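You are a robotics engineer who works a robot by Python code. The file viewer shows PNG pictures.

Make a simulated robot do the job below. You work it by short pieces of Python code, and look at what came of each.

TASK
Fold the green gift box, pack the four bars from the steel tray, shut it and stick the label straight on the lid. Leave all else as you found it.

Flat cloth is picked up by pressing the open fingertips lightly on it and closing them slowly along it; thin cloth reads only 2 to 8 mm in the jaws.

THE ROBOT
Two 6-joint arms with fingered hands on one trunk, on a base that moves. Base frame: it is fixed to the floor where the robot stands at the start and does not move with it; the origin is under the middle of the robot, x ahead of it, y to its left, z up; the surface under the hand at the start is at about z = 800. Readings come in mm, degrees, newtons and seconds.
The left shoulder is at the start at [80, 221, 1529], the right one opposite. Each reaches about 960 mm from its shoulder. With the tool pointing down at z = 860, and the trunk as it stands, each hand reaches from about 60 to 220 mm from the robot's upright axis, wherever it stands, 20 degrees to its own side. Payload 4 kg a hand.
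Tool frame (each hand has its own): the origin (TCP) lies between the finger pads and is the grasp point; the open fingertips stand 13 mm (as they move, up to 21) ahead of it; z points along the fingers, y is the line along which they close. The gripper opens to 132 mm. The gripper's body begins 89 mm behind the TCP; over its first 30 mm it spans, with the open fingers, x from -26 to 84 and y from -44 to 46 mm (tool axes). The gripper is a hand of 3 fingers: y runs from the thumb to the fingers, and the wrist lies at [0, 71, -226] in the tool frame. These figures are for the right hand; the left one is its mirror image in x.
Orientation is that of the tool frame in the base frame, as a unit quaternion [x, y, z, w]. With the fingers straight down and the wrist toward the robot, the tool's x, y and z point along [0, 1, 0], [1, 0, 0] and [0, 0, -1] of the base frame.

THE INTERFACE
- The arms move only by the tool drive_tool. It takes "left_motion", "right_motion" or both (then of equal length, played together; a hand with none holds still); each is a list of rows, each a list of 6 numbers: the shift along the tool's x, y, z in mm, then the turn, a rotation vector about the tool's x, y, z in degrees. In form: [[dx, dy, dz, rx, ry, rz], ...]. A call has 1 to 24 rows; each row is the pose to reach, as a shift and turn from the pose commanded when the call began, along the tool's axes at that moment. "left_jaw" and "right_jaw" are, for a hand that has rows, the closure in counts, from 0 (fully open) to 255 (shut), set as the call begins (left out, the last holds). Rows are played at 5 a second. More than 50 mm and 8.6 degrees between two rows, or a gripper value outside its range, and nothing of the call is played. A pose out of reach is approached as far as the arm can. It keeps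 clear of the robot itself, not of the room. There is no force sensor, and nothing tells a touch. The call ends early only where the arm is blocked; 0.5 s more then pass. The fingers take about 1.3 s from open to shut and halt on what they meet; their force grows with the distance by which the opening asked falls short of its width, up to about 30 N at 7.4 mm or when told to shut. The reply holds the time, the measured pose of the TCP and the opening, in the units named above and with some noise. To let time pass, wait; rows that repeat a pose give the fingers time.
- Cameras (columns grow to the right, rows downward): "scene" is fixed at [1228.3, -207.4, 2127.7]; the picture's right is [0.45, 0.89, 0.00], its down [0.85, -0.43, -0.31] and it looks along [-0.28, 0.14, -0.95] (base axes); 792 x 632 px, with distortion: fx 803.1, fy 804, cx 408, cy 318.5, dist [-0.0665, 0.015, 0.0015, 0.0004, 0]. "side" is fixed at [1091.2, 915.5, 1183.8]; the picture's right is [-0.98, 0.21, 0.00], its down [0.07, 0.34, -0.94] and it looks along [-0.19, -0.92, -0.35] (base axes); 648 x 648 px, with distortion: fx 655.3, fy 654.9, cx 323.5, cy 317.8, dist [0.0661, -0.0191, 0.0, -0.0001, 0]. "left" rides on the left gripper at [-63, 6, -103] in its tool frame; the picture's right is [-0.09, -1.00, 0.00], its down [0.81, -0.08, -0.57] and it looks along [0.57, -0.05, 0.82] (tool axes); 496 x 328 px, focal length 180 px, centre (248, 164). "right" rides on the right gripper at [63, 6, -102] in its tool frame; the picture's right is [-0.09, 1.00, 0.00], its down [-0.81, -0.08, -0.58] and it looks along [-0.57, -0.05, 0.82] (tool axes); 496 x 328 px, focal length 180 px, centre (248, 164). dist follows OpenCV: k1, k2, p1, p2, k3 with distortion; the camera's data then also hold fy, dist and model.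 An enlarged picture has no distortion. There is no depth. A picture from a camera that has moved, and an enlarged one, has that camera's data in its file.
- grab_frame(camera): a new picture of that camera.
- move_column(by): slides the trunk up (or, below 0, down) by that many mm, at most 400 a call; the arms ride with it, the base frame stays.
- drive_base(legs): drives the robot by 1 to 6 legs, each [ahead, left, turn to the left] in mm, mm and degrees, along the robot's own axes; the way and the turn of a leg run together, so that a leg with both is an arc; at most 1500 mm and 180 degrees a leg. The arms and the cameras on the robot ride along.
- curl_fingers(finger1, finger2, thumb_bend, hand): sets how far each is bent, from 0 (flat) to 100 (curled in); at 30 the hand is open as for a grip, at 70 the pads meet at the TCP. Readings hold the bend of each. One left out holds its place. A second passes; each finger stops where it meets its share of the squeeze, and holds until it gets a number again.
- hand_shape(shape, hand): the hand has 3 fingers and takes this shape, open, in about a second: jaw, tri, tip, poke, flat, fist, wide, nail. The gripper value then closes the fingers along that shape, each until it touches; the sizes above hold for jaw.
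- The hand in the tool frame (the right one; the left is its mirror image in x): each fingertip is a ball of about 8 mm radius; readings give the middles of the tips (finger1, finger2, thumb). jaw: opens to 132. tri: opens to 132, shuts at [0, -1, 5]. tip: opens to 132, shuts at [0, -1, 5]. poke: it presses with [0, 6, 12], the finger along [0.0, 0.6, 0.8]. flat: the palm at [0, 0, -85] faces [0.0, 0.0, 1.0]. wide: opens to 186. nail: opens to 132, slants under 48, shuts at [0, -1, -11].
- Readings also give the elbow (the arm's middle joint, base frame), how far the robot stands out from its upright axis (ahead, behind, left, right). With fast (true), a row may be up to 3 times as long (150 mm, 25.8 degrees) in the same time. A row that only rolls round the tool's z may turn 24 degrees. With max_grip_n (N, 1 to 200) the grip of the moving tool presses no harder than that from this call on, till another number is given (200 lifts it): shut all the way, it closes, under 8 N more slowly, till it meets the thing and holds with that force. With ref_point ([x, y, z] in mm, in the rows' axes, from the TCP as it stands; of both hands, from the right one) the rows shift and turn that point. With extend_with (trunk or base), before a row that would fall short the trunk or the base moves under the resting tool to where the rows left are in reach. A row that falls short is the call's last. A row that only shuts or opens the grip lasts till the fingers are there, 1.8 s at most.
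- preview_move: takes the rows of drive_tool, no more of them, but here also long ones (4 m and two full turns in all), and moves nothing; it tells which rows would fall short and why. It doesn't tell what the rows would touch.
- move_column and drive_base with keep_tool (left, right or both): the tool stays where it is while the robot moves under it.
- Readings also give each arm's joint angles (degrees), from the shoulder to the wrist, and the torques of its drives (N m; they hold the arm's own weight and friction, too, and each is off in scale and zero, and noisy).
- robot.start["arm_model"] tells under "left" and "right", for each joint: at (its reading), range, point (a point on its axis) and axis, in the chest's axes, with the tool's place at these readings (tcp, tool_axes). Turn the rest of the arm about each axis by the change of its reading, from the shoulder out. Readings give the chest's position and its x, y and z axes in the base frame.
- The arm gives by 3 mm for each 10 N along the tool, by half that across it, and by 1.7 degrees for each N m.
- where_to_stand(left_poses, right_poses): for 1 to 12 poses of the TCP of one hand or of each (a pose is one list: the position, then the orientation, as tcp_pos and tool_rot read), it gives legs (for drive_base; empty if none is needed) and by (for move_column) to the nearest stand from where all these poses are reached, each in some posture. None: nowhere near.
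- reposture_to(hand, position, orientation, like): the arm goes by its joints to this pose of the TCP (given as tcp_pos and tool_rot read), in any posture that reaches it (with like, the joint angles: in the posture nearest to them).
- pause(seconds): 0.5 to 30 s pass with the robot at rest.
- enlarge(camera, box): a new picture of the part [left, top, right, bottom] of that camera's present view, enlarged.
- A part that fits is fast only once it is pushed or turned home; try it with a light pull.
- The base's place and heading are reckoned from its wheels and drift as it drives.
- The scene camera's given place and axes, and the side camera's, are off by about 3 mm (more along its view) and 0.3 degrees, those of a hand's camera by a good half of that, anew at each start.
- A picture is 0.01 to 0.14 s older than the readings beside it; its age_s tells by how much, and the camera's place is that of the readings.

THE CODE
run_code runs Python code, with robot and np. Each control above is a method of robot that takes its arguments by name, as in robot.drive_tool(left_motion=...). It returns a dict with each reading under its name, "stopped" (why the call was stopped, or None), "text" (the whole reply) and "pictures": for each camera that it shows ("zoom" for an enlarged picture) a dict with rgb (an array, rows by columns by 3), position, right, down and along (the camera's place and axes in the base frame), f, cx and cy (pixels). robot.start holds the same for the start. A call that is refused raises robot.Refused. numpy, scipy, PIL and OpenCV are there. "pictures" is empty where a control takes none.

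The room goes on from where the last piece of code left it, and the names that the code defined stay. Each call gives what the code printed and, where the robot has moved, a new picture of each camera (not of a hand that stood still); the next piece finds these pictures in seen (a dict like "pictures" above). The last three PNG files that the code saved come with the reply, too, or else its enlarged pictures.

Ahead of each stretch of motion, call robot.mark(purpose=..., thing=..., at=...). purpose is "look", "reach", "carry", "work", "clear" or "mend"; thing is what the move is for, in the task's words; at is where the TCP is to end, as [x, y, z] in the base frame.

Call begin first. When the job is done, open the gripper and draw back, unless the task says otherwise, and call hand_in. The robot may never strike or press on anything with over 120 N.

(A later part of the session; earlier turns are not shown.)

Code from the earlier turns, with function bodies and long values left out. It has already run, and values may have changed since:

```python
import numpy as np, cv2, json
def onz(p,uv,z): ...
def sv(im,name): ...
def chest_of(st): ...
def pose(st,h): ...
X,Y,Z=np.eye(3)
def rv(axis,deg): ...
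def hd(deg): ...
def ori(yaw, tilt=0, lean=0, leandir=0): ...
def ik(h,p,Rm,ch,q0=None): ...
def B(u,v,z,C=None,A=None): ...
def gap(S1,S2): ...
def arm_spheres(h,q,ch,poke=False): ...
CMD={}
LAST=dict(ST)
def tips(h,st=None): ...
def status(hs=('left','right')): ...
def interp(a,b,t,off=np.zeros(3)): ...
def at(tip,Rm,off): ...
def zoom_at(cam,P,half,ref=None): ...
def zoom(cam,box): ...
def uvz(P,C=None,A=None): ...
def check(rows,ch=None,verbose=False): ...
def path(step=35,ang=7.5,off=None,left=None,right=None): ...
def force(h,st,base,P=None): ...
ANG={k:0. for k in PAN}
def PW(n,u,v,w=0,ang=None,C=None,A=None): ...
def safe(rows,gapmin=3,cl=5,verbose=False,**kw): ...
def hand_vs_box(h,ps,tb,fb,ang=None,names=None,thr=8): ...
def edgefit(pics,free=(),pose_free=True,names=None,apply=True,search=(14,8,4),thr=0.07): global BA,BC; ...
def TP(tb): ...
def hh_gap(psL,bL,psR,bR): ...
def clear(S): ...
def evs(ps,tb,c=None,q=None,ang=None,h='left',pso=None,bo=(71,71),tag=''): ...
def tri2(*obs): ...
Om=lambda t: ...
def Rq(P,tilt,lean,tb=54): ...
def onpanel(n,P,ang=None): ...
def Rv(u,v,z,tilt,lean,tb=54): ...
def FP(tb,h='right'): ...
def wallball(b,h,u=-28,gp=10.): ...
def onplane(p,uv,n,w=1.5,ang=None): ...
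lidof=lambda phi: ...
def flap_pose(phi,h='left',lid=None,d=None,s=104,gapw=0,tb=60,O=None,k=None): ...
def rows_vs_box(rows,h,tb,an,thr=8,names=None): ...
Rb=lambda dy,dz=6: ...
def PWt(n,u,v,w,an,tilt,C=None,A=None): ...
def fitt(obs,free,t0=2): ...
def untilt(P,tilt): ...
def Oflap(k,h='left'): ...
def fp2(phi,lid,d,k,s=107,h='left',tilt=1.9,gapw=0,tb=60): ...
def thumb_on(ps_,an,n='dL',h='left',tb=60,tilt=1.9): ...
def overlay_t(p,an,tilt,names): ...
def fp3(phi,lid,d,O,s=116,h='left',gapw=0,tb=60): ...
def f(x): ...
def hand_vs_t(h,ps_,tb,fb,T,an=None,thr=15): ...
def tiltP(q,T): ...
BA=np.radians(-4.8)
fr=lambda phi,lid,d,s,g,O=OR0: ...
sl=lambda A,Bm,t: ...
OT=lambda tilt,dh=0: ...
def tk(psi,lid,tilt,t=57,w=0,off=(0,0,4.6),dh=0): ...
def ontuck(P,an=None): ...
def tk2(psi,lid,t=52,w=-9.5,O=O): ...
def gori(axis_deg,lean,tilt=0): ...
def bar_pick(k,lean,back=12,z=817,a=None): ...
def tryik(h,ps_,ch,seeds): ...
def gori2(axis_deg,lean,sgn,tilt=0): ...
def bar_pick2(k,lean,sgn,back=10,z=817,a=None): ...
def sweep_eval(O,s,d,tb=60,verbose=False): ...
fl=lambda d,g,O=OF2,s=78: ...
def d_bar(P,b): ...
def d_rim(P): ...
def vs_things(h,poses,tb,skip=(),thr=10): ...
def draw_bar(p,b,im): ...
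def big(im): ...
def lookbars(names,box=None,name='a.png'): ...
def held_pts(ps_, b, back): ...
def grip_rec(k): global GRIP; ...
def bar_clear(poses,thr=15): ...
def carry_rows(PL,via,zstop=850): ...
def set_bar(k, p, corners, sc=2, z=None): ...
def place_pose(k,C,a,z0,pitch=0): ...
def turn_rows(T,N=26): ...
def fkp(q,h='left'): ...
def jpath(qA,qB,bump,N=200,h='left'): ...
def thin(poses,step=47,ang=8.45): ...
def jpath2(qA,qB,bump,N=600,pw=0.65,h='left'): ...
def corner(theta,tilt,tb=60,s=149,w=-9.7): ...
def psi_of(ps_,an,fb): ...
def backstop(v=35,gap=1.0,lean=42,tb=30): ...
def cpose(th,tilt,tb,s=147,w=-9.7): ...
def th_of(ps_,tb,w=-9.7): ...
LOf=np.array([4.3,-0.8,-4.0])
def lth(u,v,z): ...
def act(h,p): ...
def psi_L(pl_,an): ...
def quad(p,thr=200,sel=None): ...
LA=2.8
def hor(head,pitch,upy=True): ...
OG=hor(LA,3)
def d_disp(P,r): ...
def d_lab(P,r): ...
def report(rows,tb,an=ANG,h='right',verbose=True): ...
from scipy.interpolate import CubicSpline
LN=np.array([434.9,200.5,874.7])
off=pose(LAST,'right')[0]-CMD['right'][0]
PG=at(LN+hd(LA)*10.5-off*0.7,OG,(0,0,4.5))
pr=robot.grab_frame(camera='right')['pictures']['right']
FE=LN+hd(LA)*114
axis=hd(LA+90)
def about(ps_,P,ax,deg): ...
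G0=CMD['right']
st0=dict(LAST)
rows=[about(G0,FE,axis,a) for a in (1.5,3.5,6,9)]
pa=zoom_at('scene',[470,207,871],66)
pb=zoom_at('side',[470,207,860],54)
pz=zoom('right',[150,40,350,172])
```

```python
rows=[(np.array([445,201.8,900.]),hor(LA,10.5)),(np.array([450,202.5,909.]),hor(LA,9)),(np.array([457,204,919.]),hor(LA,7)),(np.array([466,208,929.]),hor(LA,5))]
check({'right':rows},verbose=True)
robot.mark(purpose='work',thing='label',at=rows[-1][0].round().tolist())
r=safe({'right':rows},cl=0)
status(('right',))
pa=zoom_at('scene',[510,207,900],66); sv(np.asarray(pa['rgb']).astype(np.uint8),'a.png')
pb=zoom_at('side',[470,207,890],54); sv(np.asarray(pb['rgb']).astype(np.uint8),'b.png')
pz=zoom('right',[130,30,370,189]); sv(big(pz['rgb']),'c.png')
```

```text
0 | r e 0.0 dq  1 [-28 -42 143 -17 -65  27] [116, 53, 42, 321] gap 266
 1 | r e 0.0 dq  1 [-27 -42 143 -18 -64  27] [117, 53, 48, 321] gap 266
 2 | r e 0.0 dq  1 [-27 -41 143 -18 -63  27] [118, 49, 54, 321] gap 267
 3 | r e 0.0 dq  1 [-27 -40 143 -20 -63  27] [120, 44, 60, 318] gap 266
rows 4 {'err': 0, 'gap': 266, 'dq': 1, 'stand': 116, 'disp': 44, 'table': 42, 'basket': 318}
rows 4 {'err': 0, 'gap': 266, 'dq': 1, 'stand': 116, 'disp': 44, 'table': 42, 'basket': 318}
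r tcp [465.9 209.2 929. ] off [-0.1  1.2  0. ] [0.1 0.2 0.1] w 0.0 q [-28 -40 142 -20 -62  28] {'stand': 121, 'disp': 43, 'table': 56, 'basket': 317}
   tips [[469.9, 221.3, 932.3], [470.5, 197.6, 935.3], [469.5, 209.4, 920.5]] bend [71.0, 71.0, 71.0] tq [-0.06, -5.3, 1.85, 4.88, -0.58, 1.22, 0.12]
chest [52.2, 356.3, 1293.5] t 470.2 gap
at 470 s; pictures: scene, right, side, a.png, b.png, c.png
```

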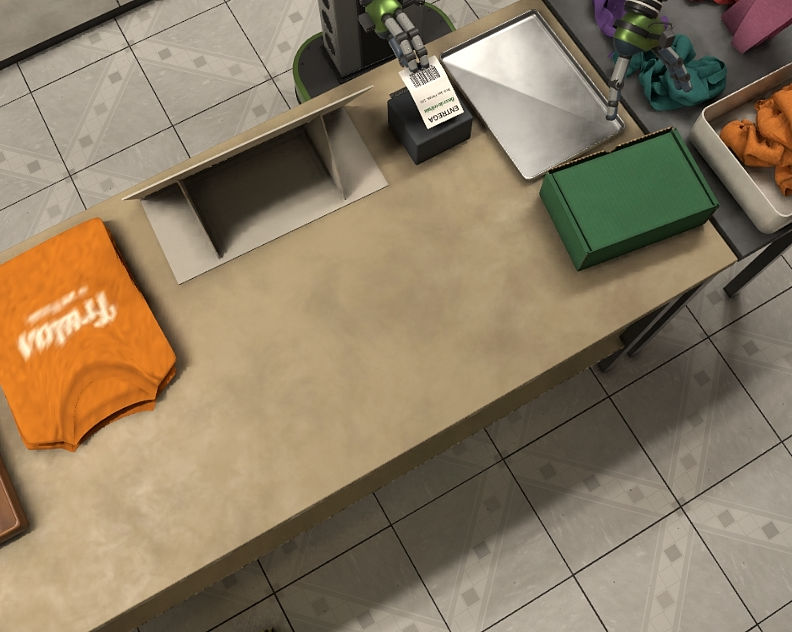

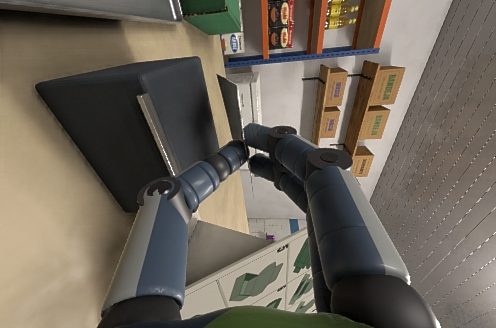

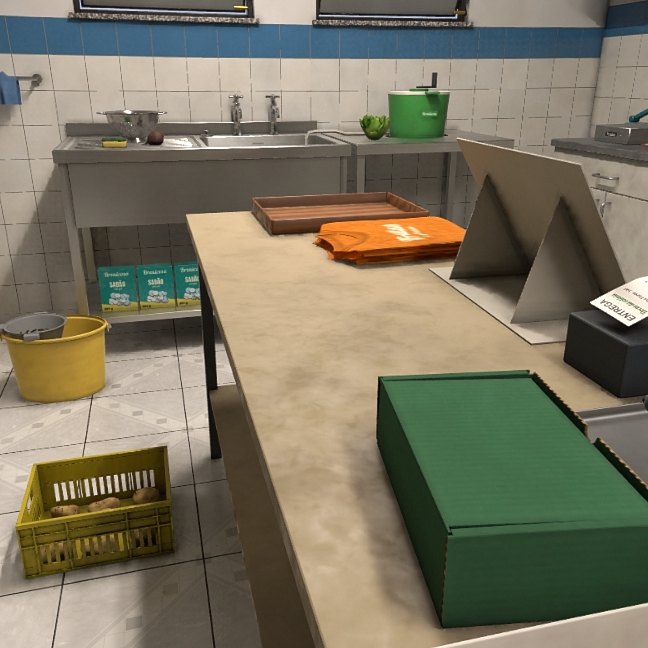

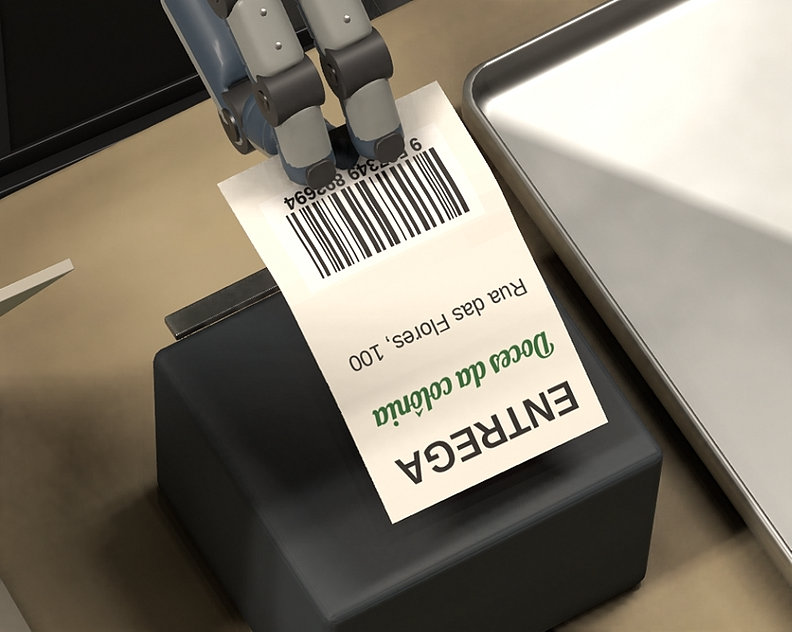

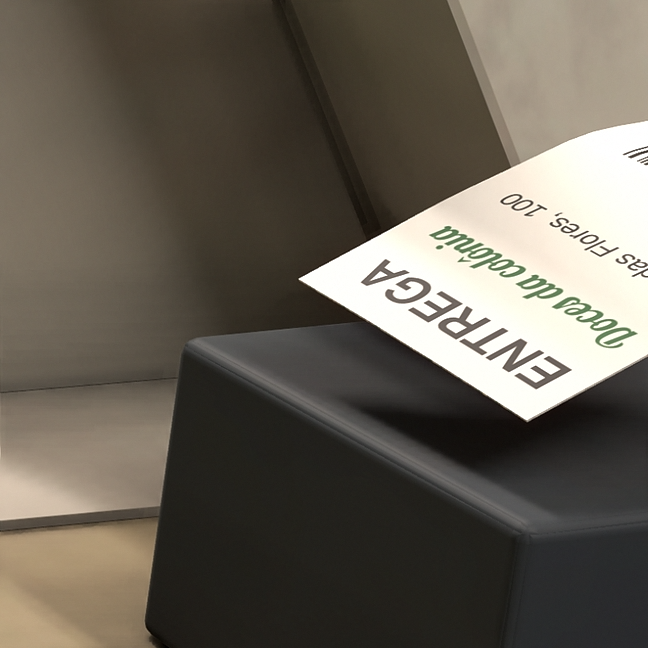

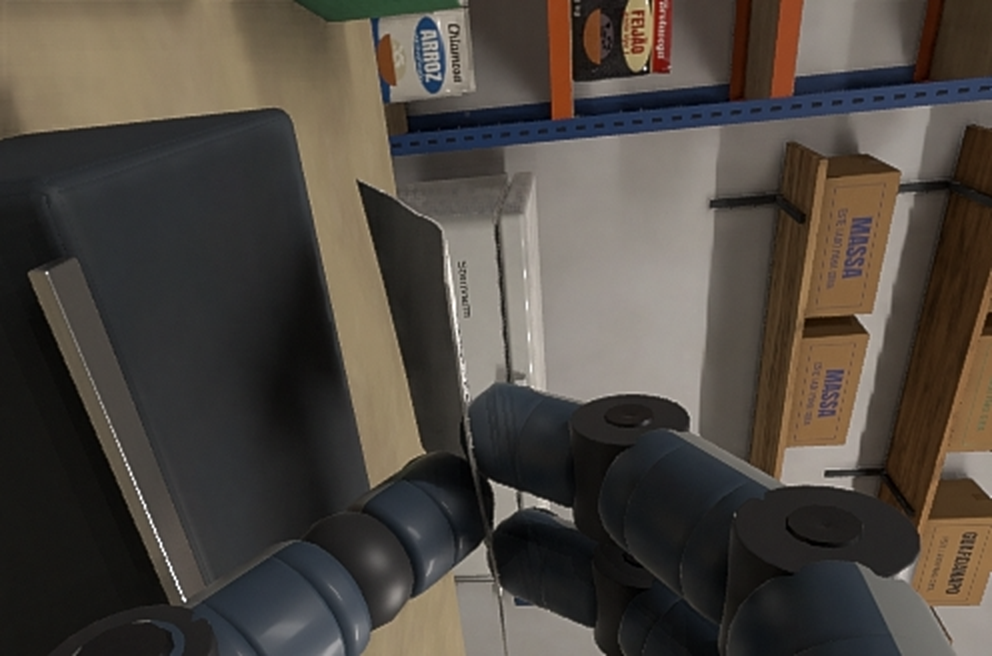

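```python
sc=np.asarray(pz['rgb']).shape[1]/992
FL=tri2((pa,(607.5,422.5)),(pb,(528,420.5)),(pz,np.array([358,180])*sc)); FR=tri2((pa,(393,523.5)),(pb,(299,278)))
NL=tri2((pa,(439,81)),(pz,np.array([443,232])*sc))
print(FL,FR,NL)
p,Rm=pose(LAST,'right')
LT={k:Rm.T@(v[0]-p) for k,v in (('FL',FL),('FR',FR),('NL',NL))}; print(LT)
d=FL[0]-FR[0]; print('far edge len',np.linalg.norm(d),'heading',np.degrees(np.arctan2(d[1],d[0]))-90,'roll',np.degrees(np.arcsin(d[2]/np.linalg.norm(d))))
print(onz(pa,np.array([217.5,182.5]),935))
```

```text
(array([565.1, 249.7, 891.7]), [[-0.0, -0.1], [0.5, 1.0], [0.6, 0.3]]) (array([570.2, 174.3, 897.7]), [[-0.1, 0.7], [0.9, -0.9]]) (array([458.1, 249.6, 928.3]), [[7.7, -3.3], [-1.5, 10.7]])
{'FL': array([ 35.3, -28. , 104.1]), 'FR': array([-40.3, -21.8, 104.8]), 'NL': array([40.8, -1.3, -5.6])}
far edge len 75.82134323429287 heading 3.8249672529841803 roll -4.557086658538962
[464.1 169.7 935. ]
at 470 s; pictures: none, as the robot has not moved
```

```python
ps=zoom('scene',[490,70,790,310]); pd=zoom('side',[350,340,648,638])
ANG.update(lid=92.3,tuck=88)
edgefit([ps,pd],free=(),pose_free=True,names=['K','oR','oL','F'],apply=True); HB=np.degrees(BA)
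def lidz(u): return PW('lid',160+83-u,0,-1.5)[2]
print('lid z',lidz(60),lidz(-54))
FM=(LT['FL']+LT['FR'])/2
def rplace(h,pitch=18,dh=-1.0,roll=4.6,u=60,v=0):
    O=hor(HB+dh,pitch); O=rv(hd(HB+dh),roll)@O
    return at(B(u,v,lidz(u)+h),O,FM+[0,1.5,0])
RP=rplace(0); print(uvz(RP[0]),[uvz(RP[0]+RP[1]@LT[k]).round(1).tolist() for k in ('FL','FR','NL')])
def lpress(u,v,h,lean=27,tb=62,tilt=None):
    best=None
    for tl in np.arange(-15,15,.25):
        O=ori(90+HB,tl,lean,HB); T=np.array([TP(tb),FP(tb,'left'),FP(tb,'left')*[-1,1,1]])@O.T; d=abs(T[0,2]-T[1:,2].min())
        if best is None or d<best[0]: best=(d,tl,O,T)
    _,tl,O,T=best; k=1+np.argmin(T[1:,2]); m=(T[0]+T[k])/2
    return (B(u,v,lidz(u)+h+10)-m,O),T-m,tl
for lean in (22,27,33):
    LP,T,tl=lpress(48,0,0,lean); print('tilt',tl,T.round(1).tolist())
    evs(LP,62,q=[0,50,0,45,40,-80,85],ang=ANG,pso=RP,bo=(71,71),tag=f'lean {lean}')
evs(RP,71,q=[-34,36,0,73,-15,-90,37],ang=ANG,h='right',pso=LP,bo=(62,62),tag='R')
```

```text
{} [-0.1  0.  -0.1] med 0.57 {'K': 109, 'oR': 78, 'oL': 59, 'F': 63}
box [828.1 444.2] -5.6550625738868545
lid z 880.8513216850941 877.6682548706074
[-32.1  -0.3 935.4] [[58.9, 38.0, 879.6], [60.1, -37.8, 879.2], [-37.2, 40.4, 939.2]]
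tilt 8.25 [[4.3, -22.0, -0.0], [17.8, 19.8, 9.0], [-4.3, 22.0, 0.0]]
lean 22 e0.0 [ -8  55  42  32 -76  84] [ 796  485 1114] [384, 283, 125, 162] gap -19 5 {'thumb/lid': 1, 'fing/lid': 2}
tilt 10.0 [[4.6, -22.0, -0.0], [16.7, 19.9, 10.9], [-4.6, 22.0, 0.0]]
lean 27 e0.0 [ -9  50  51  30 -75  84] [ 775  480 1107] [375, 272, 125, 161] gap -35 -4 {'thumb/lid': 1, 'fing/lid': 2}
tilt 12.25 [[5.0, -21.9, -0.0], [15.0, 19.9, 13.1], [-5.0, 21.9, 0.0]]
lean 33 e0.0 [-10  45  59  27 -71  84] [ 752  472 1096] [365, 260, 123, 136] gap -48 -13 {'thumb/lid': 1, 'fing/lid': 2}
R e0.0 [-34  33  76 -17 -82  41] [ 603  458 1073] [194, 96, 92, 112] gap -48 -13 {}
at 470 s; pictures: 911_zoom.png, 912_zoom.png
```

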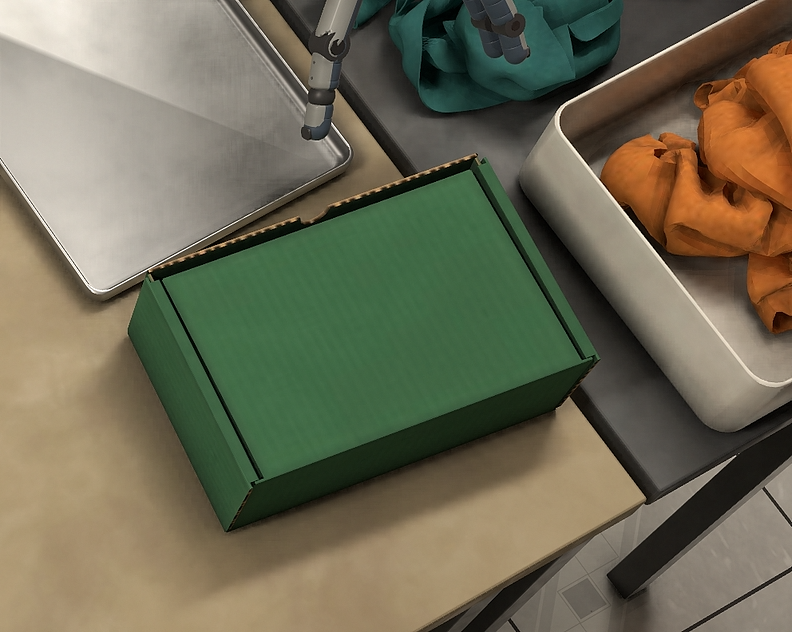

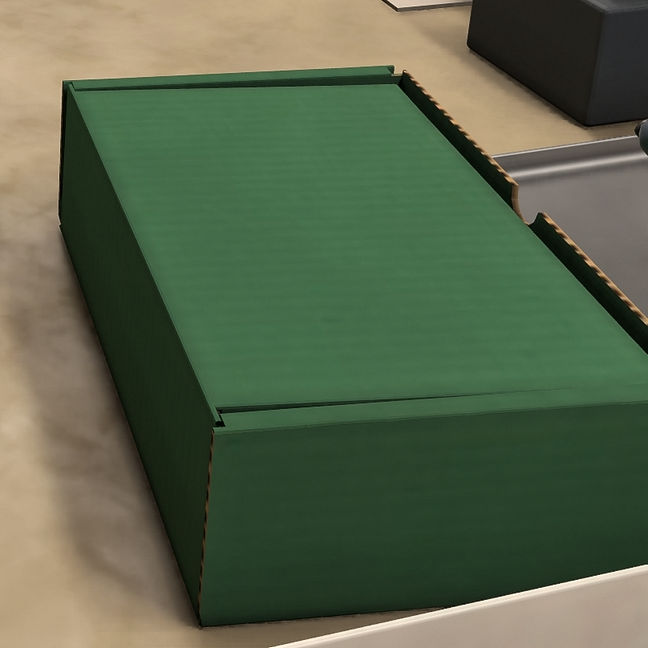

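```python
ch=chest_of(LAST)
qRp,_=ik('right',*RP,ch,[-34,36,0,73,-15,-90,37]); SR=arm_spheres('right',qRp,ch)
def two(head,lean,tb,mode):
    # orientation with two balls level: mode 'ff' both fingers (tilted), 'tf' thumb and lower finger
    best=None
    for tl in np.arange(-50,40,.5):
        O=ori(head,tl,lean[0],lean[1]); T=np.array([TP(tb),FP(tb,'left'),FP(tb,'left')*[-1,1,1]])@O.T; d=abs(T[0,2]-T[1:,2].min())
        if best is None or d<best[0]: best=(d,tl,O,T)
    return best
res=[]
for head in (70,85,100,115,130,145):
  for tilt in (-15,-25,-35,-45):
    for lean in (0,10,20,30,40):
        O=ori(head,tilt,lean,head-90); tb=62
        T=np.array([TP(tb),FP(tb,'left'),FP(tb,'left')*[-1,1,1]])@O.T; k=np.argmin(T[:,2]); P=(B(47,5,lidz(47)+10)-T[k],O)
        w=P[0]+O@np.array([0,71,-226.]); D=np.linalg.norm(w-np.array([128,577,1295]))
        if D>708: continue
        q,e=ik('left',*P,ch,[0,50,0,45,40,-80,85]); S=arm_spheres('left',q,ch)
        res.append((min(gap(S,SR),hh_gap(P,(tb,tb),RP,(71,71))),gap(S,SR),hh_gap(P,(tb,tb),RP,(71,71)),head,tilt,lean,round(e,1),int(D),q[[0,1,3,4,5,6]].round().astype(int).tolist(),clear(S)['basket'],(T[:,2]-T[k,2]).round().tolist()))
for x in sorted(res,key=lambda x:-x[0])[:22]: print(x)
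```

```text
(18, 18, 25, 115, -25, 10, 0.0, 702, [-1, 53, 40, 61, -64, 96], 146, [21.0, 4.0, 0.0])
(18, 36, 18, 115, -35, 0, 0.0, 706, [1, 52, 37, 74, -67, 96], 110, [26.0, 0.0, 0.0])
(18, 36, 18, 115, -35, 10, 0.0, 703, [1, 51, 39, 73, -65, 87], 110, [28.0, 4.0, 0.0])
(10, 21, 10, 130, -35, 10, 0.0, 669, [-1, 42, 57, 63, -52, 104], 111, [28.0, 4.0, 0.0])
(9, 24, 9, 100, -25, 20, 0.0, 706, [0, 54, 37, 65, -73, 77], 136, [22.0, 8.0, 0.0])
(6, 6, 7, 115, -25, 20, 0.0, 677, [-3, 46, 53, 57, -62, 94], 131, [22.0, 8.0, 0.0])
(5, 5, 14, 100, -15, 20, 0.0, 699, [-3, 54, 41, 53, -71, 86], 157, [16.0, 8.0, 0.0])
(5, 21, 5, 115, -45, 20, 0.0, 693, [3, 45, 45, 85, -66, 72], 72, [34.0, 8.0, 0.0])
(4, 20, 4, 130, -35, 0, 0.0, 672, [-1, 42, 56, 65, -54, 112], 114, [26.0, 0.0, 0.0])
(2, 9, 2, 100, -35, 30, 0.0, 698, [2, 48, 42, 76, -75, 63], 93, [28.0, 12.0, 0.0])
(2, 2, 6, 130, -25, 0, 0.0, 682, [-3, 47, 51, 52, -57, 120], 141, [19.0, 0.0, 0.0])
(1, 17, 1, 130, -45, 10, 0.0, 671, [1, 39, 56, 79, -51, 91], 82, [33.0, 4.0, 0.0])
(-1, 21, -1, 115, -35, 20, 0.0, 681, [0, 44, 51, 71, -63, 84], 109, [28.0, 8.0, 0.0])
(-1, -1, 20, 130, -25, 10, 0.0, 676, [-4, 46, 54, 49, -53, 114], 133, [21.0, 4.0, 0.0])
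(-1, 15, -1, 130, -45, 0, 0.0, 670, [1, 39, 57, 79, -52, 101], 82, [32.0, 0.0, 0.0])
(-2, 1, -2, 115, -45, 30, 0.0, 679, [2, 40, 53, 84, -65, 65], 67, [33.0, 12.0, 0.0])
(-3, 2, -3, 130, -35, 20, 0.0, 652, [-3, 38, 63, 60, -49, 98], 93, [28.0, 8.0, 0.0])
(-6, 9, -6, 85, -15, 30, 0.0, 697, [-2, 51, 43, 58, -79, 67], 148, [17.0, 12.0, 0.0])
(-6, -6, -4, 100, -15, 30, 0.0, 672, [-4, 45, 55, 52, -68, 82], 130, [17.0, 12.0, 0.0])
(-6, -6, -6, 145, -35, 0, 0.0, 647, [-4, 37, 65, 49, -41, 130], 92, [26.0, 0.0, 0.0])
(-8, -7, -8, 85, -25, 40, 0.0, 696, [1, 48, 44, 71, -81, 53], 101, [23.0, 15.0, 0.0])
(-9, -8, -9, 70, -15, 40, 0.0, 706, [1, 53, 37, 64, -87, 46], 120, [17.0, 15.0, 0.0])
at 470 s; pictures: none, as the robot has not moved
```

```python
OP=ori(115,-35,2,25)
def lp(u,v,h,O=OP,tb=62):
    T=np.array([FP(tb,'left'),FP(tb,'left')*[-1,1,1]])@O.T
    return (B(u,v,lidz(u)+h+10)-T.mean(0)+LOf,O)
LH=lp(45,85,32)
RH=rplace(14); RH=(RH[0]+np.array([1.,-1.5,0]),RH[1])
tt=[0,.2,.55,.85,1]; WP=np.array([CMD['right'][0],[510,245,944],[640,362,958],[760,438,958],RH[0]]); sp=CubicSpline(tt,WP,bc_type='natural')
n=14; ease=lambda x: x*x*(3-2*x)*0.6+0.4*x
rowsR=[(sp(ease((k+1)/n)),sl(CMD['right'][1],RH[1],ease((k+1)/n))) for k in range(n)]
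L0=CMD['left']; spL=CubicSpline([0,.45,1],np.array([L0[0],[790,560,940],LH[0]]),bc_type='natural')
rowsL=[(spL(min(1,(k+1)/10)),sl(L0[1],OP,min(1,(k+1)/10))) for k in range(n)]
print([int(np.linalg.norm(b[0]-a[0])) for a,b in zip([CMD['right']]+rowsR,rowsR)])
print([hh_gap(a,(45,45),b,(71,71)) for a,b in zip(rowsL,rowsR)])
print(rows_vs_box({'left':rowsL},'left',30,ANG,thr=20),rows_vs_box({'left':rowsL},'left',62,ANG,thr=20),rows_vs_box({'right':rowsR},'right',71,ANG,thr=25))
print([int((p[0]+p[1]@LT['FL'])[2]) for p in rowsR])
W=check({'left':rowsL,'right':rowsR},verbose=True)
```

```text
[9, 14, 20, 28, 37, 45, 50, 51, 47, 39, 29, 19, 13, 8]
[325, 334, 334, 326, 305, 276, 241, 202, 166, 137, 113, 101, 94, 87]
{'fing/oL': 0, 'fing/sL': -1, 'fing/iL': 0, 'fing/lid': 0, 'fing/eFL': 18, 'fing/eKL': 4, 'fing/dL': 1} {} {}
[894, 897, 901, 904, 907, 909, 910, 910, 910, 908, 905, 900, 896, 893]
 0 | l e 0.0 dq  6 [  7  17 105  48 -88  82] [429, 281, 78, 35] | r e 0.0 dq  4 [-28 -38 143 -20 -65  28] [122, 41, 64, 313] gap 259
 1 | l e 0.0 dq  5 [  9  21 100  51 -89  86] [444, 300, 80, 33] | r e 0.0 dq  4 [-30 -34 143 -20 -69  29] [127, 38, 69, 305] gap 252
 2 | l e 0.0 dq  6 [  9  26  94  54 -88  89] [459, 312, 89, 41] | r e 0.0 dq  5 [-31 -30 142 -20 -74  29] [134, 36, 76, 294] gap 244
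 3 | l e 0.0 dq  6 [ 10  30  88  56 -88  91] [473, 317, 103, 56] | r e 0.0 dq  6 [-33 -24 140 -20 -79  30] [148, 36, 83, 277] gap 231
 4 | l e 0.0 dq  7 [ 10  34  81  59 -86  93] [485, 324, 120, 73] | r e 0.0 dq  8 [-34 -16 136 -21 -84  31] [168, 43, 89, 254] gap 212
 5 | l e 0.0 dq  7 [ 10  38  73  61 -84  95] [495, 331, 137, 75] | r e 0.0 dq  8 [-36  -8 130 -21 -88  32] [194, 60, 95, 227] gap 188
 6 | l e 0.0 dq  8 [ 10  42  65  64 -82  96] [498, 340, 145, 76] | r e 0.0 dq  9 [-37   1 122 -21 -90  33] [225, 85, 100, 199] gap 159
 7 | l e 0.0 dq  9 [  9  46  56  67 -79  96] [497, 350, 141, 77] | r e 0.0 dq  9 [-37   9 114 -21 -91  35] [208, 113, 105, 174] gap 129
 8 | l e 0.0 dq 12 [  9  52  44  70 -76  94] [497, 366, 136, 80] | r e 0.0 dq  9 [-37  16 104 -20 -90  36] [199, 106, 93, 155] gap 103
 9 | l e 0.0 dq 20 [  8  61  24  76 -72  88] [499, 397, 131, 84] | r e 0.0 dq  9 [-36  22  96 -20 -88  37] [196, 100, 92, 142] gap 95
10 | l e 0.0 dq  0 [  8  61  24  76 -72  88] [499, 397, 131, 84] | r e 0.0 dq  7 [-36  27  89 -19 -87  38] [195, 97, 99, 134] gap 91
11 | l e 0.0 dq  0 [  8  61  24  76 -72  88] [499, 397, 131, 84] | r e 0.0 dq  5 [-35  30  83 -18 -85  39] [195, 96, 106, 129] gap 89
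12 | l e 0.0 dq  0 [  8  61  24  76 -72  88] [499, 397, 131, 84] | r e 0.0 dq  4 [-34  32  80 -18 -84  40] [195, 96, 108, 126] gap 90
13 | l e 0.0 dq  0 [  8  61  24  76 -72  88] [499, 397, 131, 84] | r e 0.0 dq  2 [-34  34  77 -17 -84  40] [194, 97, 106, 124] gap 90
rows 14 {'err': 0, 'gap': 89, 'dq': 20, 'stand': 122, 'disp': 36, 'table': 64, 'basket': 33}
at 470 s; pictures: none, as the robot has not moved
```

```python
LH=lp(30,72,32); n=15
rowsR=[(sp(ease((k+1)/n)),sl(CMD['right'][1],RH[1],ease((k+1)/n))) for k in range(n)]
spL=CubicSpline([0,.45,1],np.array([L0[0],[780,555,942],LH[0]]),bc_type='natural')
rowsL=[(spL(min(1,(k+1)/11)),sl(L0[1],OP,min(1,(k+1)/11))) for k in range(n)]
assert min(hh_gap(a,(62,62),b,(71,71)) for a,b in zip(rowsL,rowsR))>25
print(rows_vs_box({'left':rowsL[:5]},'left',30,ANG,thr=20),rows_vs_box({'left':rowsL},'left',62,ANG,thr=20))
robot.mark(purpose='carry',thing='label',at=RH[0].round().tolist())
r=safe({'left':rowsL,'right':rowsR},left_jaw=202)
status()
ps=zoom_at('scene',B(0,0,890),90); sv(np.asarray(ps['rgb']).astype(np.uint8),'a.png')
pd=zoom('side',[400,300,648,548]); sv(np.asarray(pd['rgb']).astype(np.uint8),'b.png')
pl=robot.grab_frame(camera='left')['pictures']['left']; pr=robot.grab_frame(camera='right')['pictures']['right']
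sv(np.vstack([big(pl['rgb']),big(pr['rgb'])]),'c.png')
```

```text
{} {}
rows 15 {'err': 0, 'gap': 79, 'dq': 11, 'stand': 122, 'disp': 36, 'table': 63, 'basket': 32}
l tcp [869.3 499.3 937.4] off [-5.6  0.4  3.1] [-0.2 -0.2 -0.2] w 26.6 q [  8  51  44  73 -75  98] {'stand': 491, 'disp': 359, 'table': 134, 'basket': 93}
   tips [[874.4, 518.0, 920.2], [853.2, 508.1, 920.7], [878.2, 479.5, 947.9]] bend [61.0, 62.0, 62.0] tq [-0.77, 15.53, -4.0, 4.53, 1.21, 0.43, -0.39]
r tcp [797.2 448.9 949.8] off [0.1 3.4 0.4] [0.2 0.2 0.4] w 0.0 q [-34  33  78 -17 -84  40] {'stand': 195, 'disp': 97, 'table': 107, 'basket': 122}
   tips [[803.7, 459.9, 953.0], [802.3, 435.9, 953.4], [798.9, 449.5, 940.8]] bend [72.0, 70.0, 71.0] tq [0.26, 26.98, 1.76, 4.59, -0.55, 0.89, 0.05]
chest [54.8, 357.6, 1295.6] t 474.5 gap 78
at 475 s; pictures: scene, right, left, side, a.png, b.png, c.png
```

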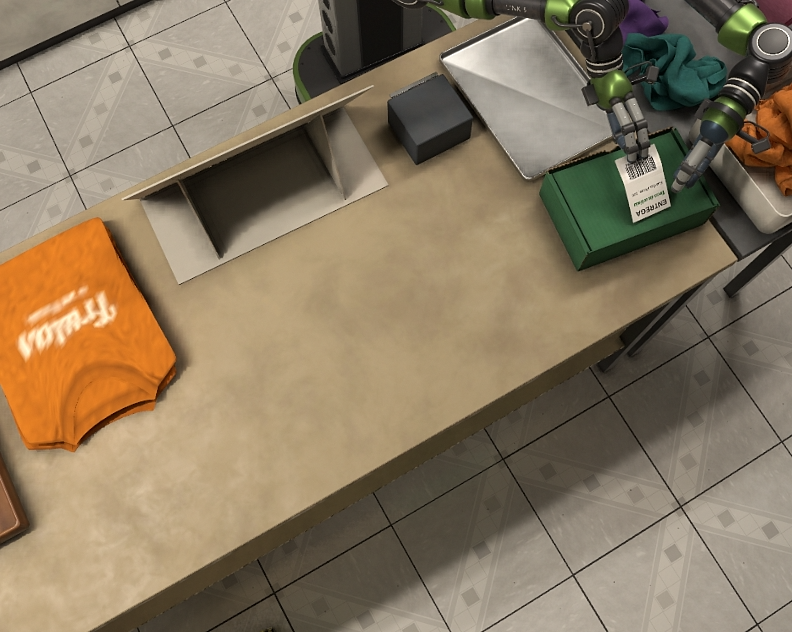

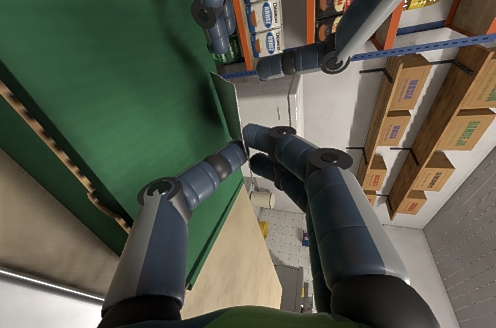

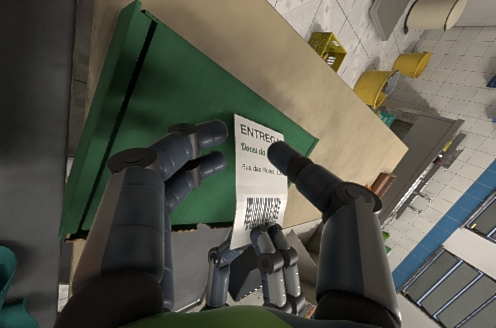

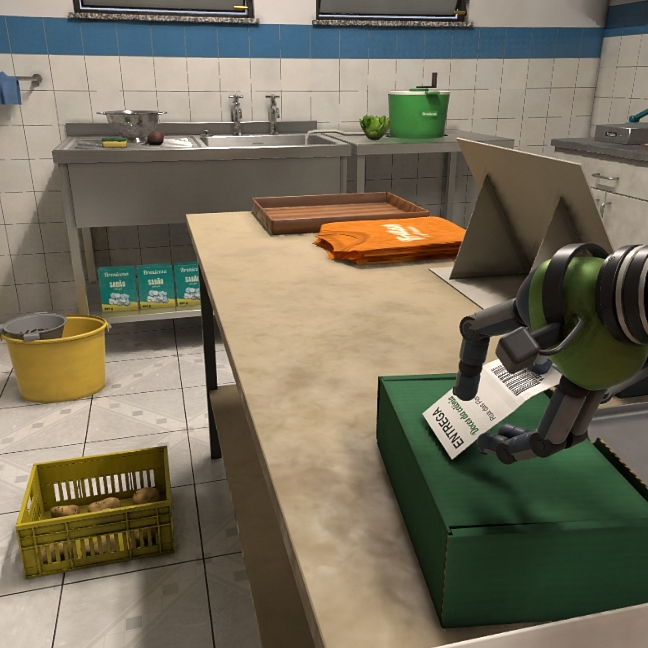

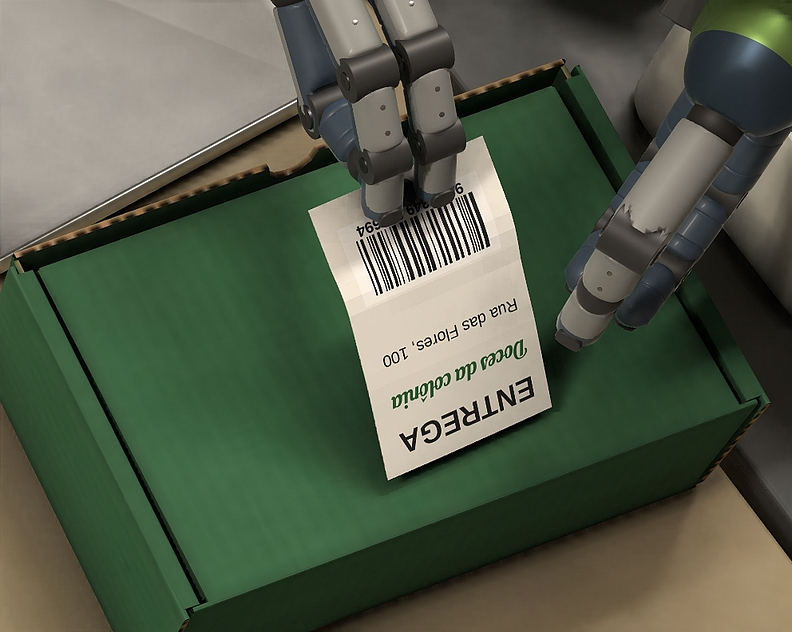

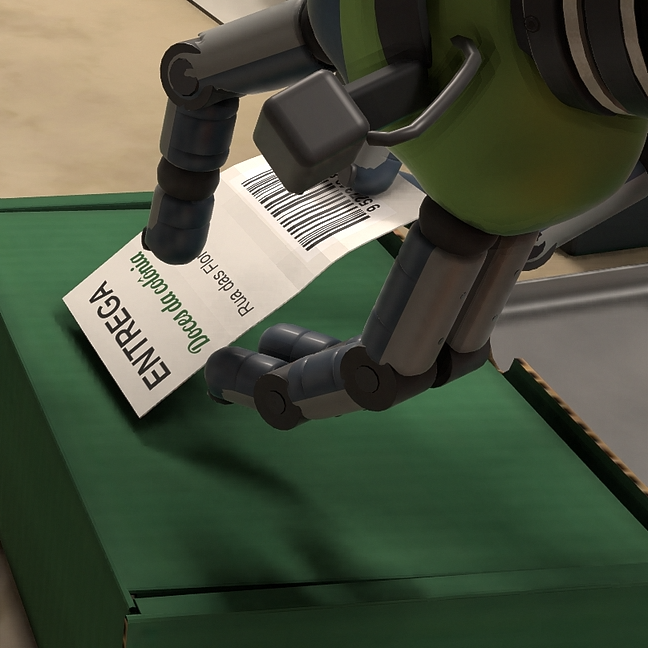

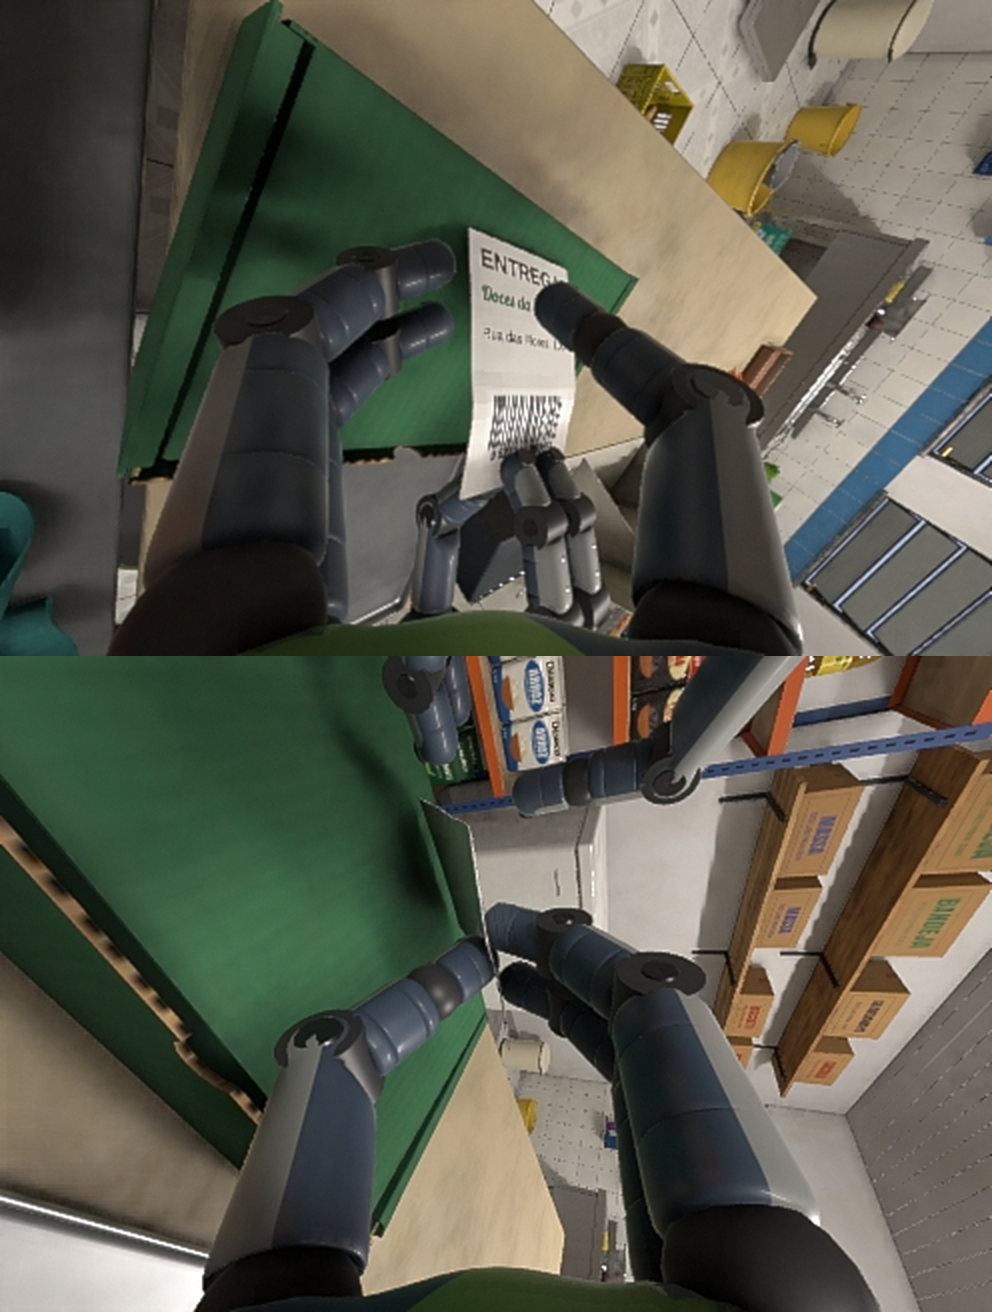

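```python
pl2=zoom('left',[200,95,330,260]); pr2=zoom('right',[190,50,300,123])
print(np.asarray(pl2['rgb']).shape)
h2=lambda x,y: np.array([x,y])/2-.25
FL=tri2((ps,(551.5,407)),(pd,(139,417)),(pl,h2(469,227)),(pr,h2(421,800-656)))
FR=tri2((ps,(388.5,480)),(pd,(62.5,298.5)),(pl,h2(567,269)))
NL=tri2((ps,(482,136)),(pl,h2(460,499)))
print(FL,FR,NL)
for k,v in (('FL',FL),('FR',FR),('NL',NL)): print(k,uvz(v[0]).round(1))
FL2=tri2((ps,(551.5,407)),(pd,(139,417)))[0]; FR2=tri2((ps,(388.5,480)),(pd,(62.5,298.5)))[0]; print(uvz(FL2),uvz(FR2))
print('NR',uvz(onz(ps,np.array([308.5,210]),NL[0][2]-1)))
for uv in ((192,608),(762,399),(38,270),(552,87)): print(uv,uvz(onz(ps,np.array(uv,float),881 if uv[1]>300 else 877.5)).round(1))
sv(np.asarray(pl2['rgb']).astype(np.uint8),'a.png')
```

```text
(328, 496, 3)
(array([887.5, 482.6, 887.2]), [[0.9, -0.9], [1.8, 4.7], [2.6, 0.5], [-0.5, -0.5]]) (array([885.6, 407.1, 888. ]), [[0.3, -0.3], [1.1, 4.1], [1.2, 0.4]]) (array([794.3, 487. , 950.5]), [[0.2, -1.2], [0.2, -0.6]])
FL [ 55.3  44.1 887.2]
FR [ 60.8 -31.2 888. ]
NL [-37.9  39.3 950.5]
[ 55.8  43.1 888.3] [ 61.2 -31.9 889.3]
NR [-33.1 -37.5 949.5]
(192, 608) [  80.2 -124.4  881. ]
(762, 399) [ 80.9 127.  881. ]
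(38, 270) [ -78.5 -117.7  877.5]
(552, 87) [-78.6 116.1 877.5]
at 475 s; pictures: a.png
```

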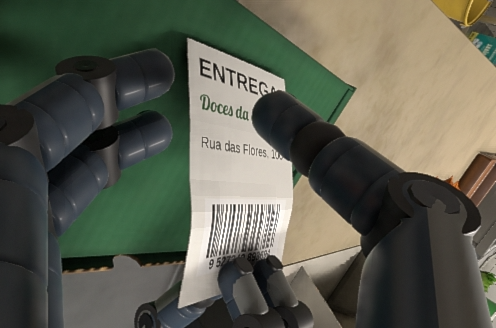

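```python
FC=B(58.2,6.1,888); Rc=about(CMD['right'],FC,Z,-4.1); Rc=(Rc[0]+hd(HB)*1.0+hd(HB+90)*-6.3+[0,0,-2],Rc[1])
rows=[interp(CMD['right'],Rc,t,np.zeros(3)) for t in (.3,.7,1)]
robot.mark(purpose='carry',thing='label',at=Rc[0].round().tolist())
r=safe({'right':rows}); status(('right',))
ps=zoom_at('scene',B(0,0,890),90); sv(np.asarray(ps['rgb']).astype(np.uint8),'a.png')
pd=zoom('side',[400,300,648,548]); sv(np.asarray(pd['rgb']).astype(np.uint8),'b.png')
pl2=zoom('left',[180,95,340,201]); sv(big(pl2['rgb']),'c.png')
print(quad(ps,150)[0].tolist(),quad(pd,150,sel=(100,320))[0].tolist())
```

```text
rows 3 {'err': 0, 'gap': 71, 'dq': 2, 'stand': 196, 'disp': 97, 'table': 104, 'basket': 120}
r tcp [796.3 448.3 947.5] off [-1.5  2.8  0.1] [0.1 0.4 0.4] w 0.0 q [-35  34  76 -19 -84  45] {'stand': 200, 'disp': 100, 'table': 105, 'basket': 119}
   tips [[803.6, 458.8, 950.6], [800.5, 435.0, 951.1], [798.0, 448.7, 938.5]] bend [72.0, 70.0, 71.0] tq [-0.09, 28.14, 1.72, 4.36, -0.69, 0.69, 0.11]
chest [55.0, 357.8, 1295.6] t 475.5 gap 
[[0, 0], [1, 189], [19, 198], [35, 198], [38, 214], [106, 196], [277, 107], [272, 106], [275, 102], [280, 105], [300, 94], [280, 0], [261, 0], [252, 5], [255, 11], [246, 10], [251, 17], [264, 5], [286, 36], [288, 45], [284, 41], [283, 48], [289, 48], [288, 59], [287, 52], [265, 51], [261, 45], [255, 52], [243, 38], [231, 35], [234, 29], [244, 32], [237, 25], [241, 18], [247, 20], [235, 3], [230, 7], [186, 0]] [[421, 200], [408, 189], [285, 236], [346, 206], [281, 231], [347, 202], [346, 197], [276, 224], [337, 195], [327, 193], [272, 219], [278, 210], [325, 190], [268, 215], [323, 187], [265, 209], [285, 192], [259, 204], [282, 189], [278, 183], [265, 187], [277, 181], [268, 175], [250, 135], [261, 104], [288, 87], [238, 99], [229, 152], [218,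 170], [204, 251], [182, 266], [165, 265], [143, 251], [150, 260], [142, 267], [151, 261], [146, 268], [154, 266], [158, 272], [152, 278], [160, 275], [165, 282], [153, 291], [151, 287], [161, 282], [150, 286], [149, 279], [142, 284], [154, 272], [143, 276], [138, 266], [146, 260], [135, 263], [144, 256], [131, 256], [141, 248], [140, 233], [65, 293], [127, 410], [322, 263], [415, 220]]
at 475 s; pictures: scene, right, side, a.png, b.png, c.png
```

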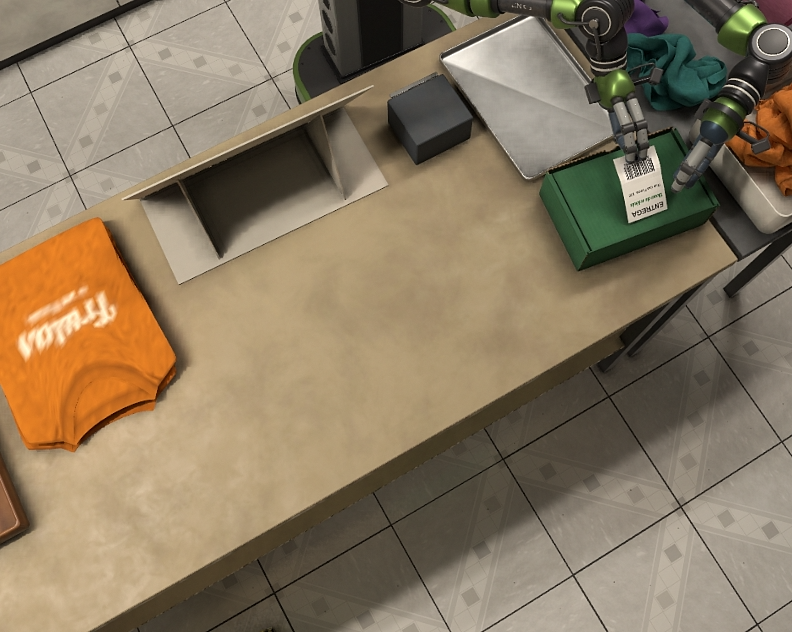

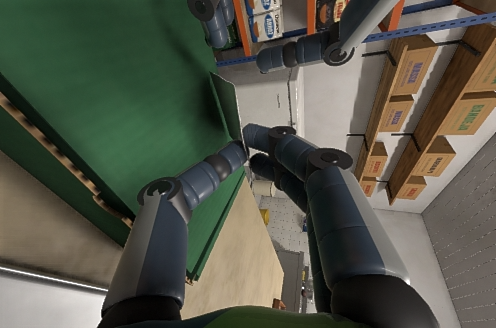

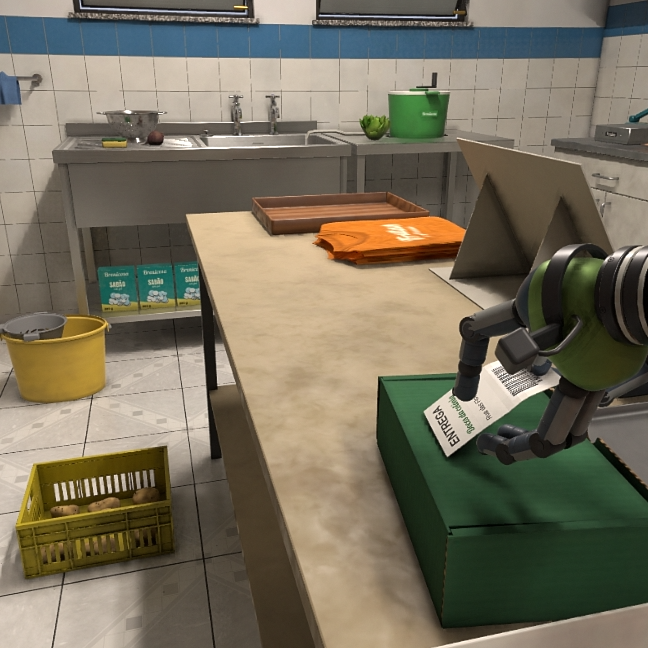

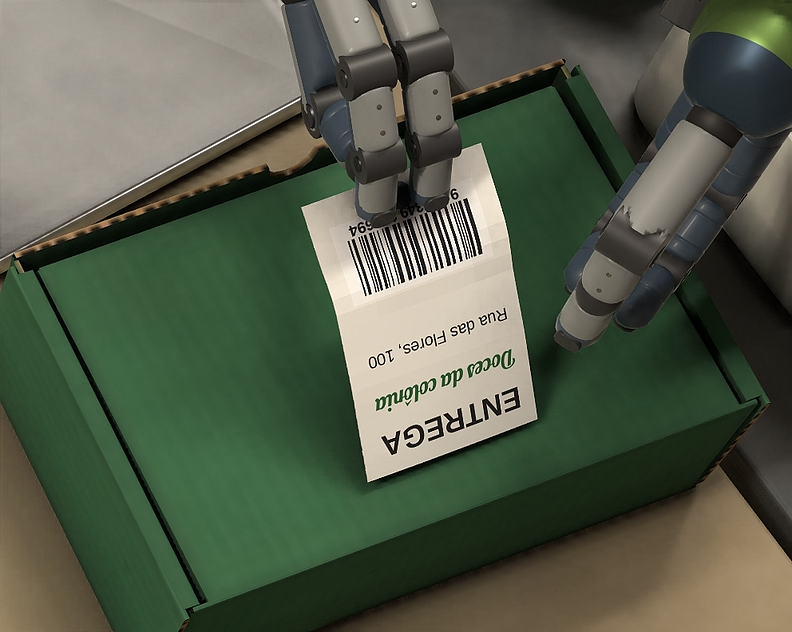

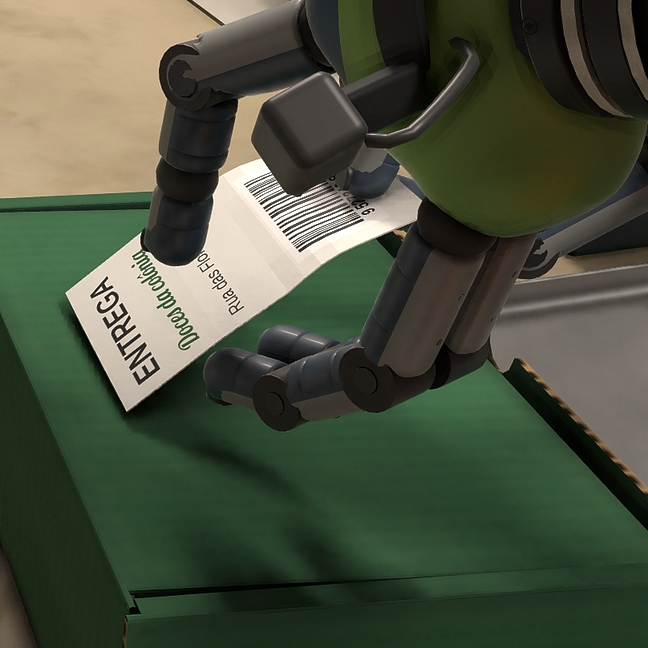

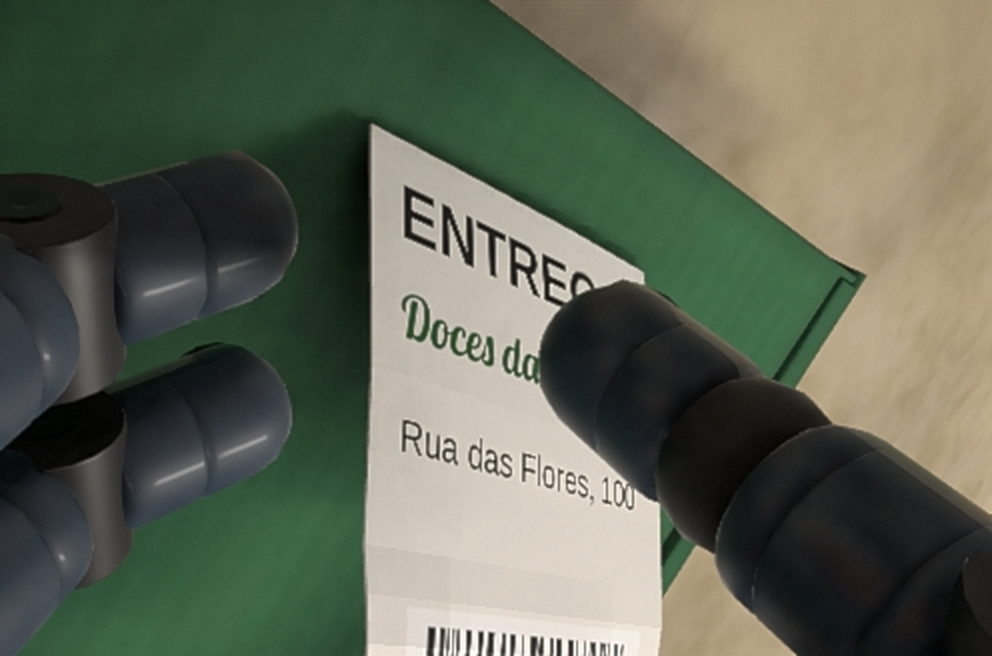

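```python
FL=tri2((ps,(538,420)),(pd,(127.5,411.5)),(pl2,h2(371,124))); FR=tri2((ps,(367,482.5)),(pd,(65,292.5)),(pl2,h2(643,273)))
print(uvz(FL[0]),uvz(FR[0]),FL[1],FR[1])
print(uvz(onz(ps,np.array([538,420.]),885)),uvz(onz(ps,np.array([367,482.5]),885.5)),uvz(onz(ps,np.array([481,144.]),948)),uvz(onz(ps,np.array([302,207.]),947.5)))
print('TCP',uvz(pose(LAST,'right')[0]),uvz(tips('right')))
R1=CMD['right']; axv=hd(HB+90)
for dp,du,dz in ((0,0,-6),(0,-4,-14),(3,-6,-19),(6,-8,-24),(10,-10,-29),(14,-11,-33)):
    Pn=(R1[0]+hd(HB)*du+[0,0,dz],rv(axv,dp)@R1[1]); pin=Pn[0]+Pn[1]@np.array([0,0,4.5])
    LPp=act('left',lp(42,3,0)); q,e=ik('right',*Pn,ch,LAST['right_joint angles']); ql,el=ik('left',*LPp,ch,LAST['left_joint angles'])
    print(dp,du,dz,'pinch',uvz(pin).round(1),'chord %.1f'%np.linalg.norm(uvz(pin)[[0,2]]-[58.5,881]),hand_vs_box('right',Pn,71,71,ANG,thr=15,names=['lid','F']),hh_gap(LPp,(62,62),Pn,(71,71)),gap(arm_spheres('left',ql,ch),arm_spheres('right',q,ch)),q.round(),ql.round())
print('now chord',np.linalg.norm(uvz(R1[0]+R1[1]@np.array([0,0,4.5]))[[0,2]]-[58.5,885.5]))
```

```text
[ 57.   37.4 885.1] [ 57.5 -38.9 886.1] [[-0.4, -2.5], [1.4, 4.2], [5.5, -1.8]] [[-0.8, -1.5], [2.3, 3.9], [4.6, -1.4]]
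[ 58.   37.1 885. ] [ 58.  -38.6 885.5] [-35.5  38.4 948. ] [-36.  -38.2 947.5]
TCP [-32.1   1.  947.5] [[-25.9  12.2 950.6]
 [-26.7 -11.8 951.1]
 [-30.4   1.6 938.5]]
0 0 -6 pinch [-26.   -1.9 940.1] chord 103.1 {} 14 26 [-35.  35.   0.  74. -20. -83.  45.] [  1.  53.   0.  36.  74. -67.  94.]
0 -4 -14 pinch [-30.   -1.9 932.1] chord 102.2 {'thumb/F': 15} 21 25 [-35.  34.   0.  74. -20. -82.  46.] [  1.  53.   0.  36.  74. -67.  94.]
3 -6 -19 pinch [-32.1  -1.9 926.8] chord 101.5 {'thumb/F': 13} 24 27 [-35.  35.   0.  73. -18. -85.  45.] [  1.  53.   0.  36.  74. -67.  94.]
6 -8 -24 pinch [-34.2  -1.9 921.6] chord 101.2 {'thumb/F': 11} 25 28 [-34.  36.   0.  72. -16. -87.  45.] [  1.  53.   0.  36.  74. -67.  94.]
10 -10 -29 pinch [-36.3  -1.9 916.3] chord 101.2 {'thumb/F': 10} 25 30 [-34.  37.   0.  71. -13. -90.  44.] [  1.  53.   0.  36.  74. -67.  94.]
14 -11 -33 pinch [-37.5  -1.9 912.1] chord 100.9 {'thumb/F': 10} 25 31 [-33.  39.   0.  69. -10. -93.  44.] [  1.  53.   0.  36.  74. -67.  94.]
now chord 103.98668644705486
at 475 s; pictures: none, as the robot has not moved
```

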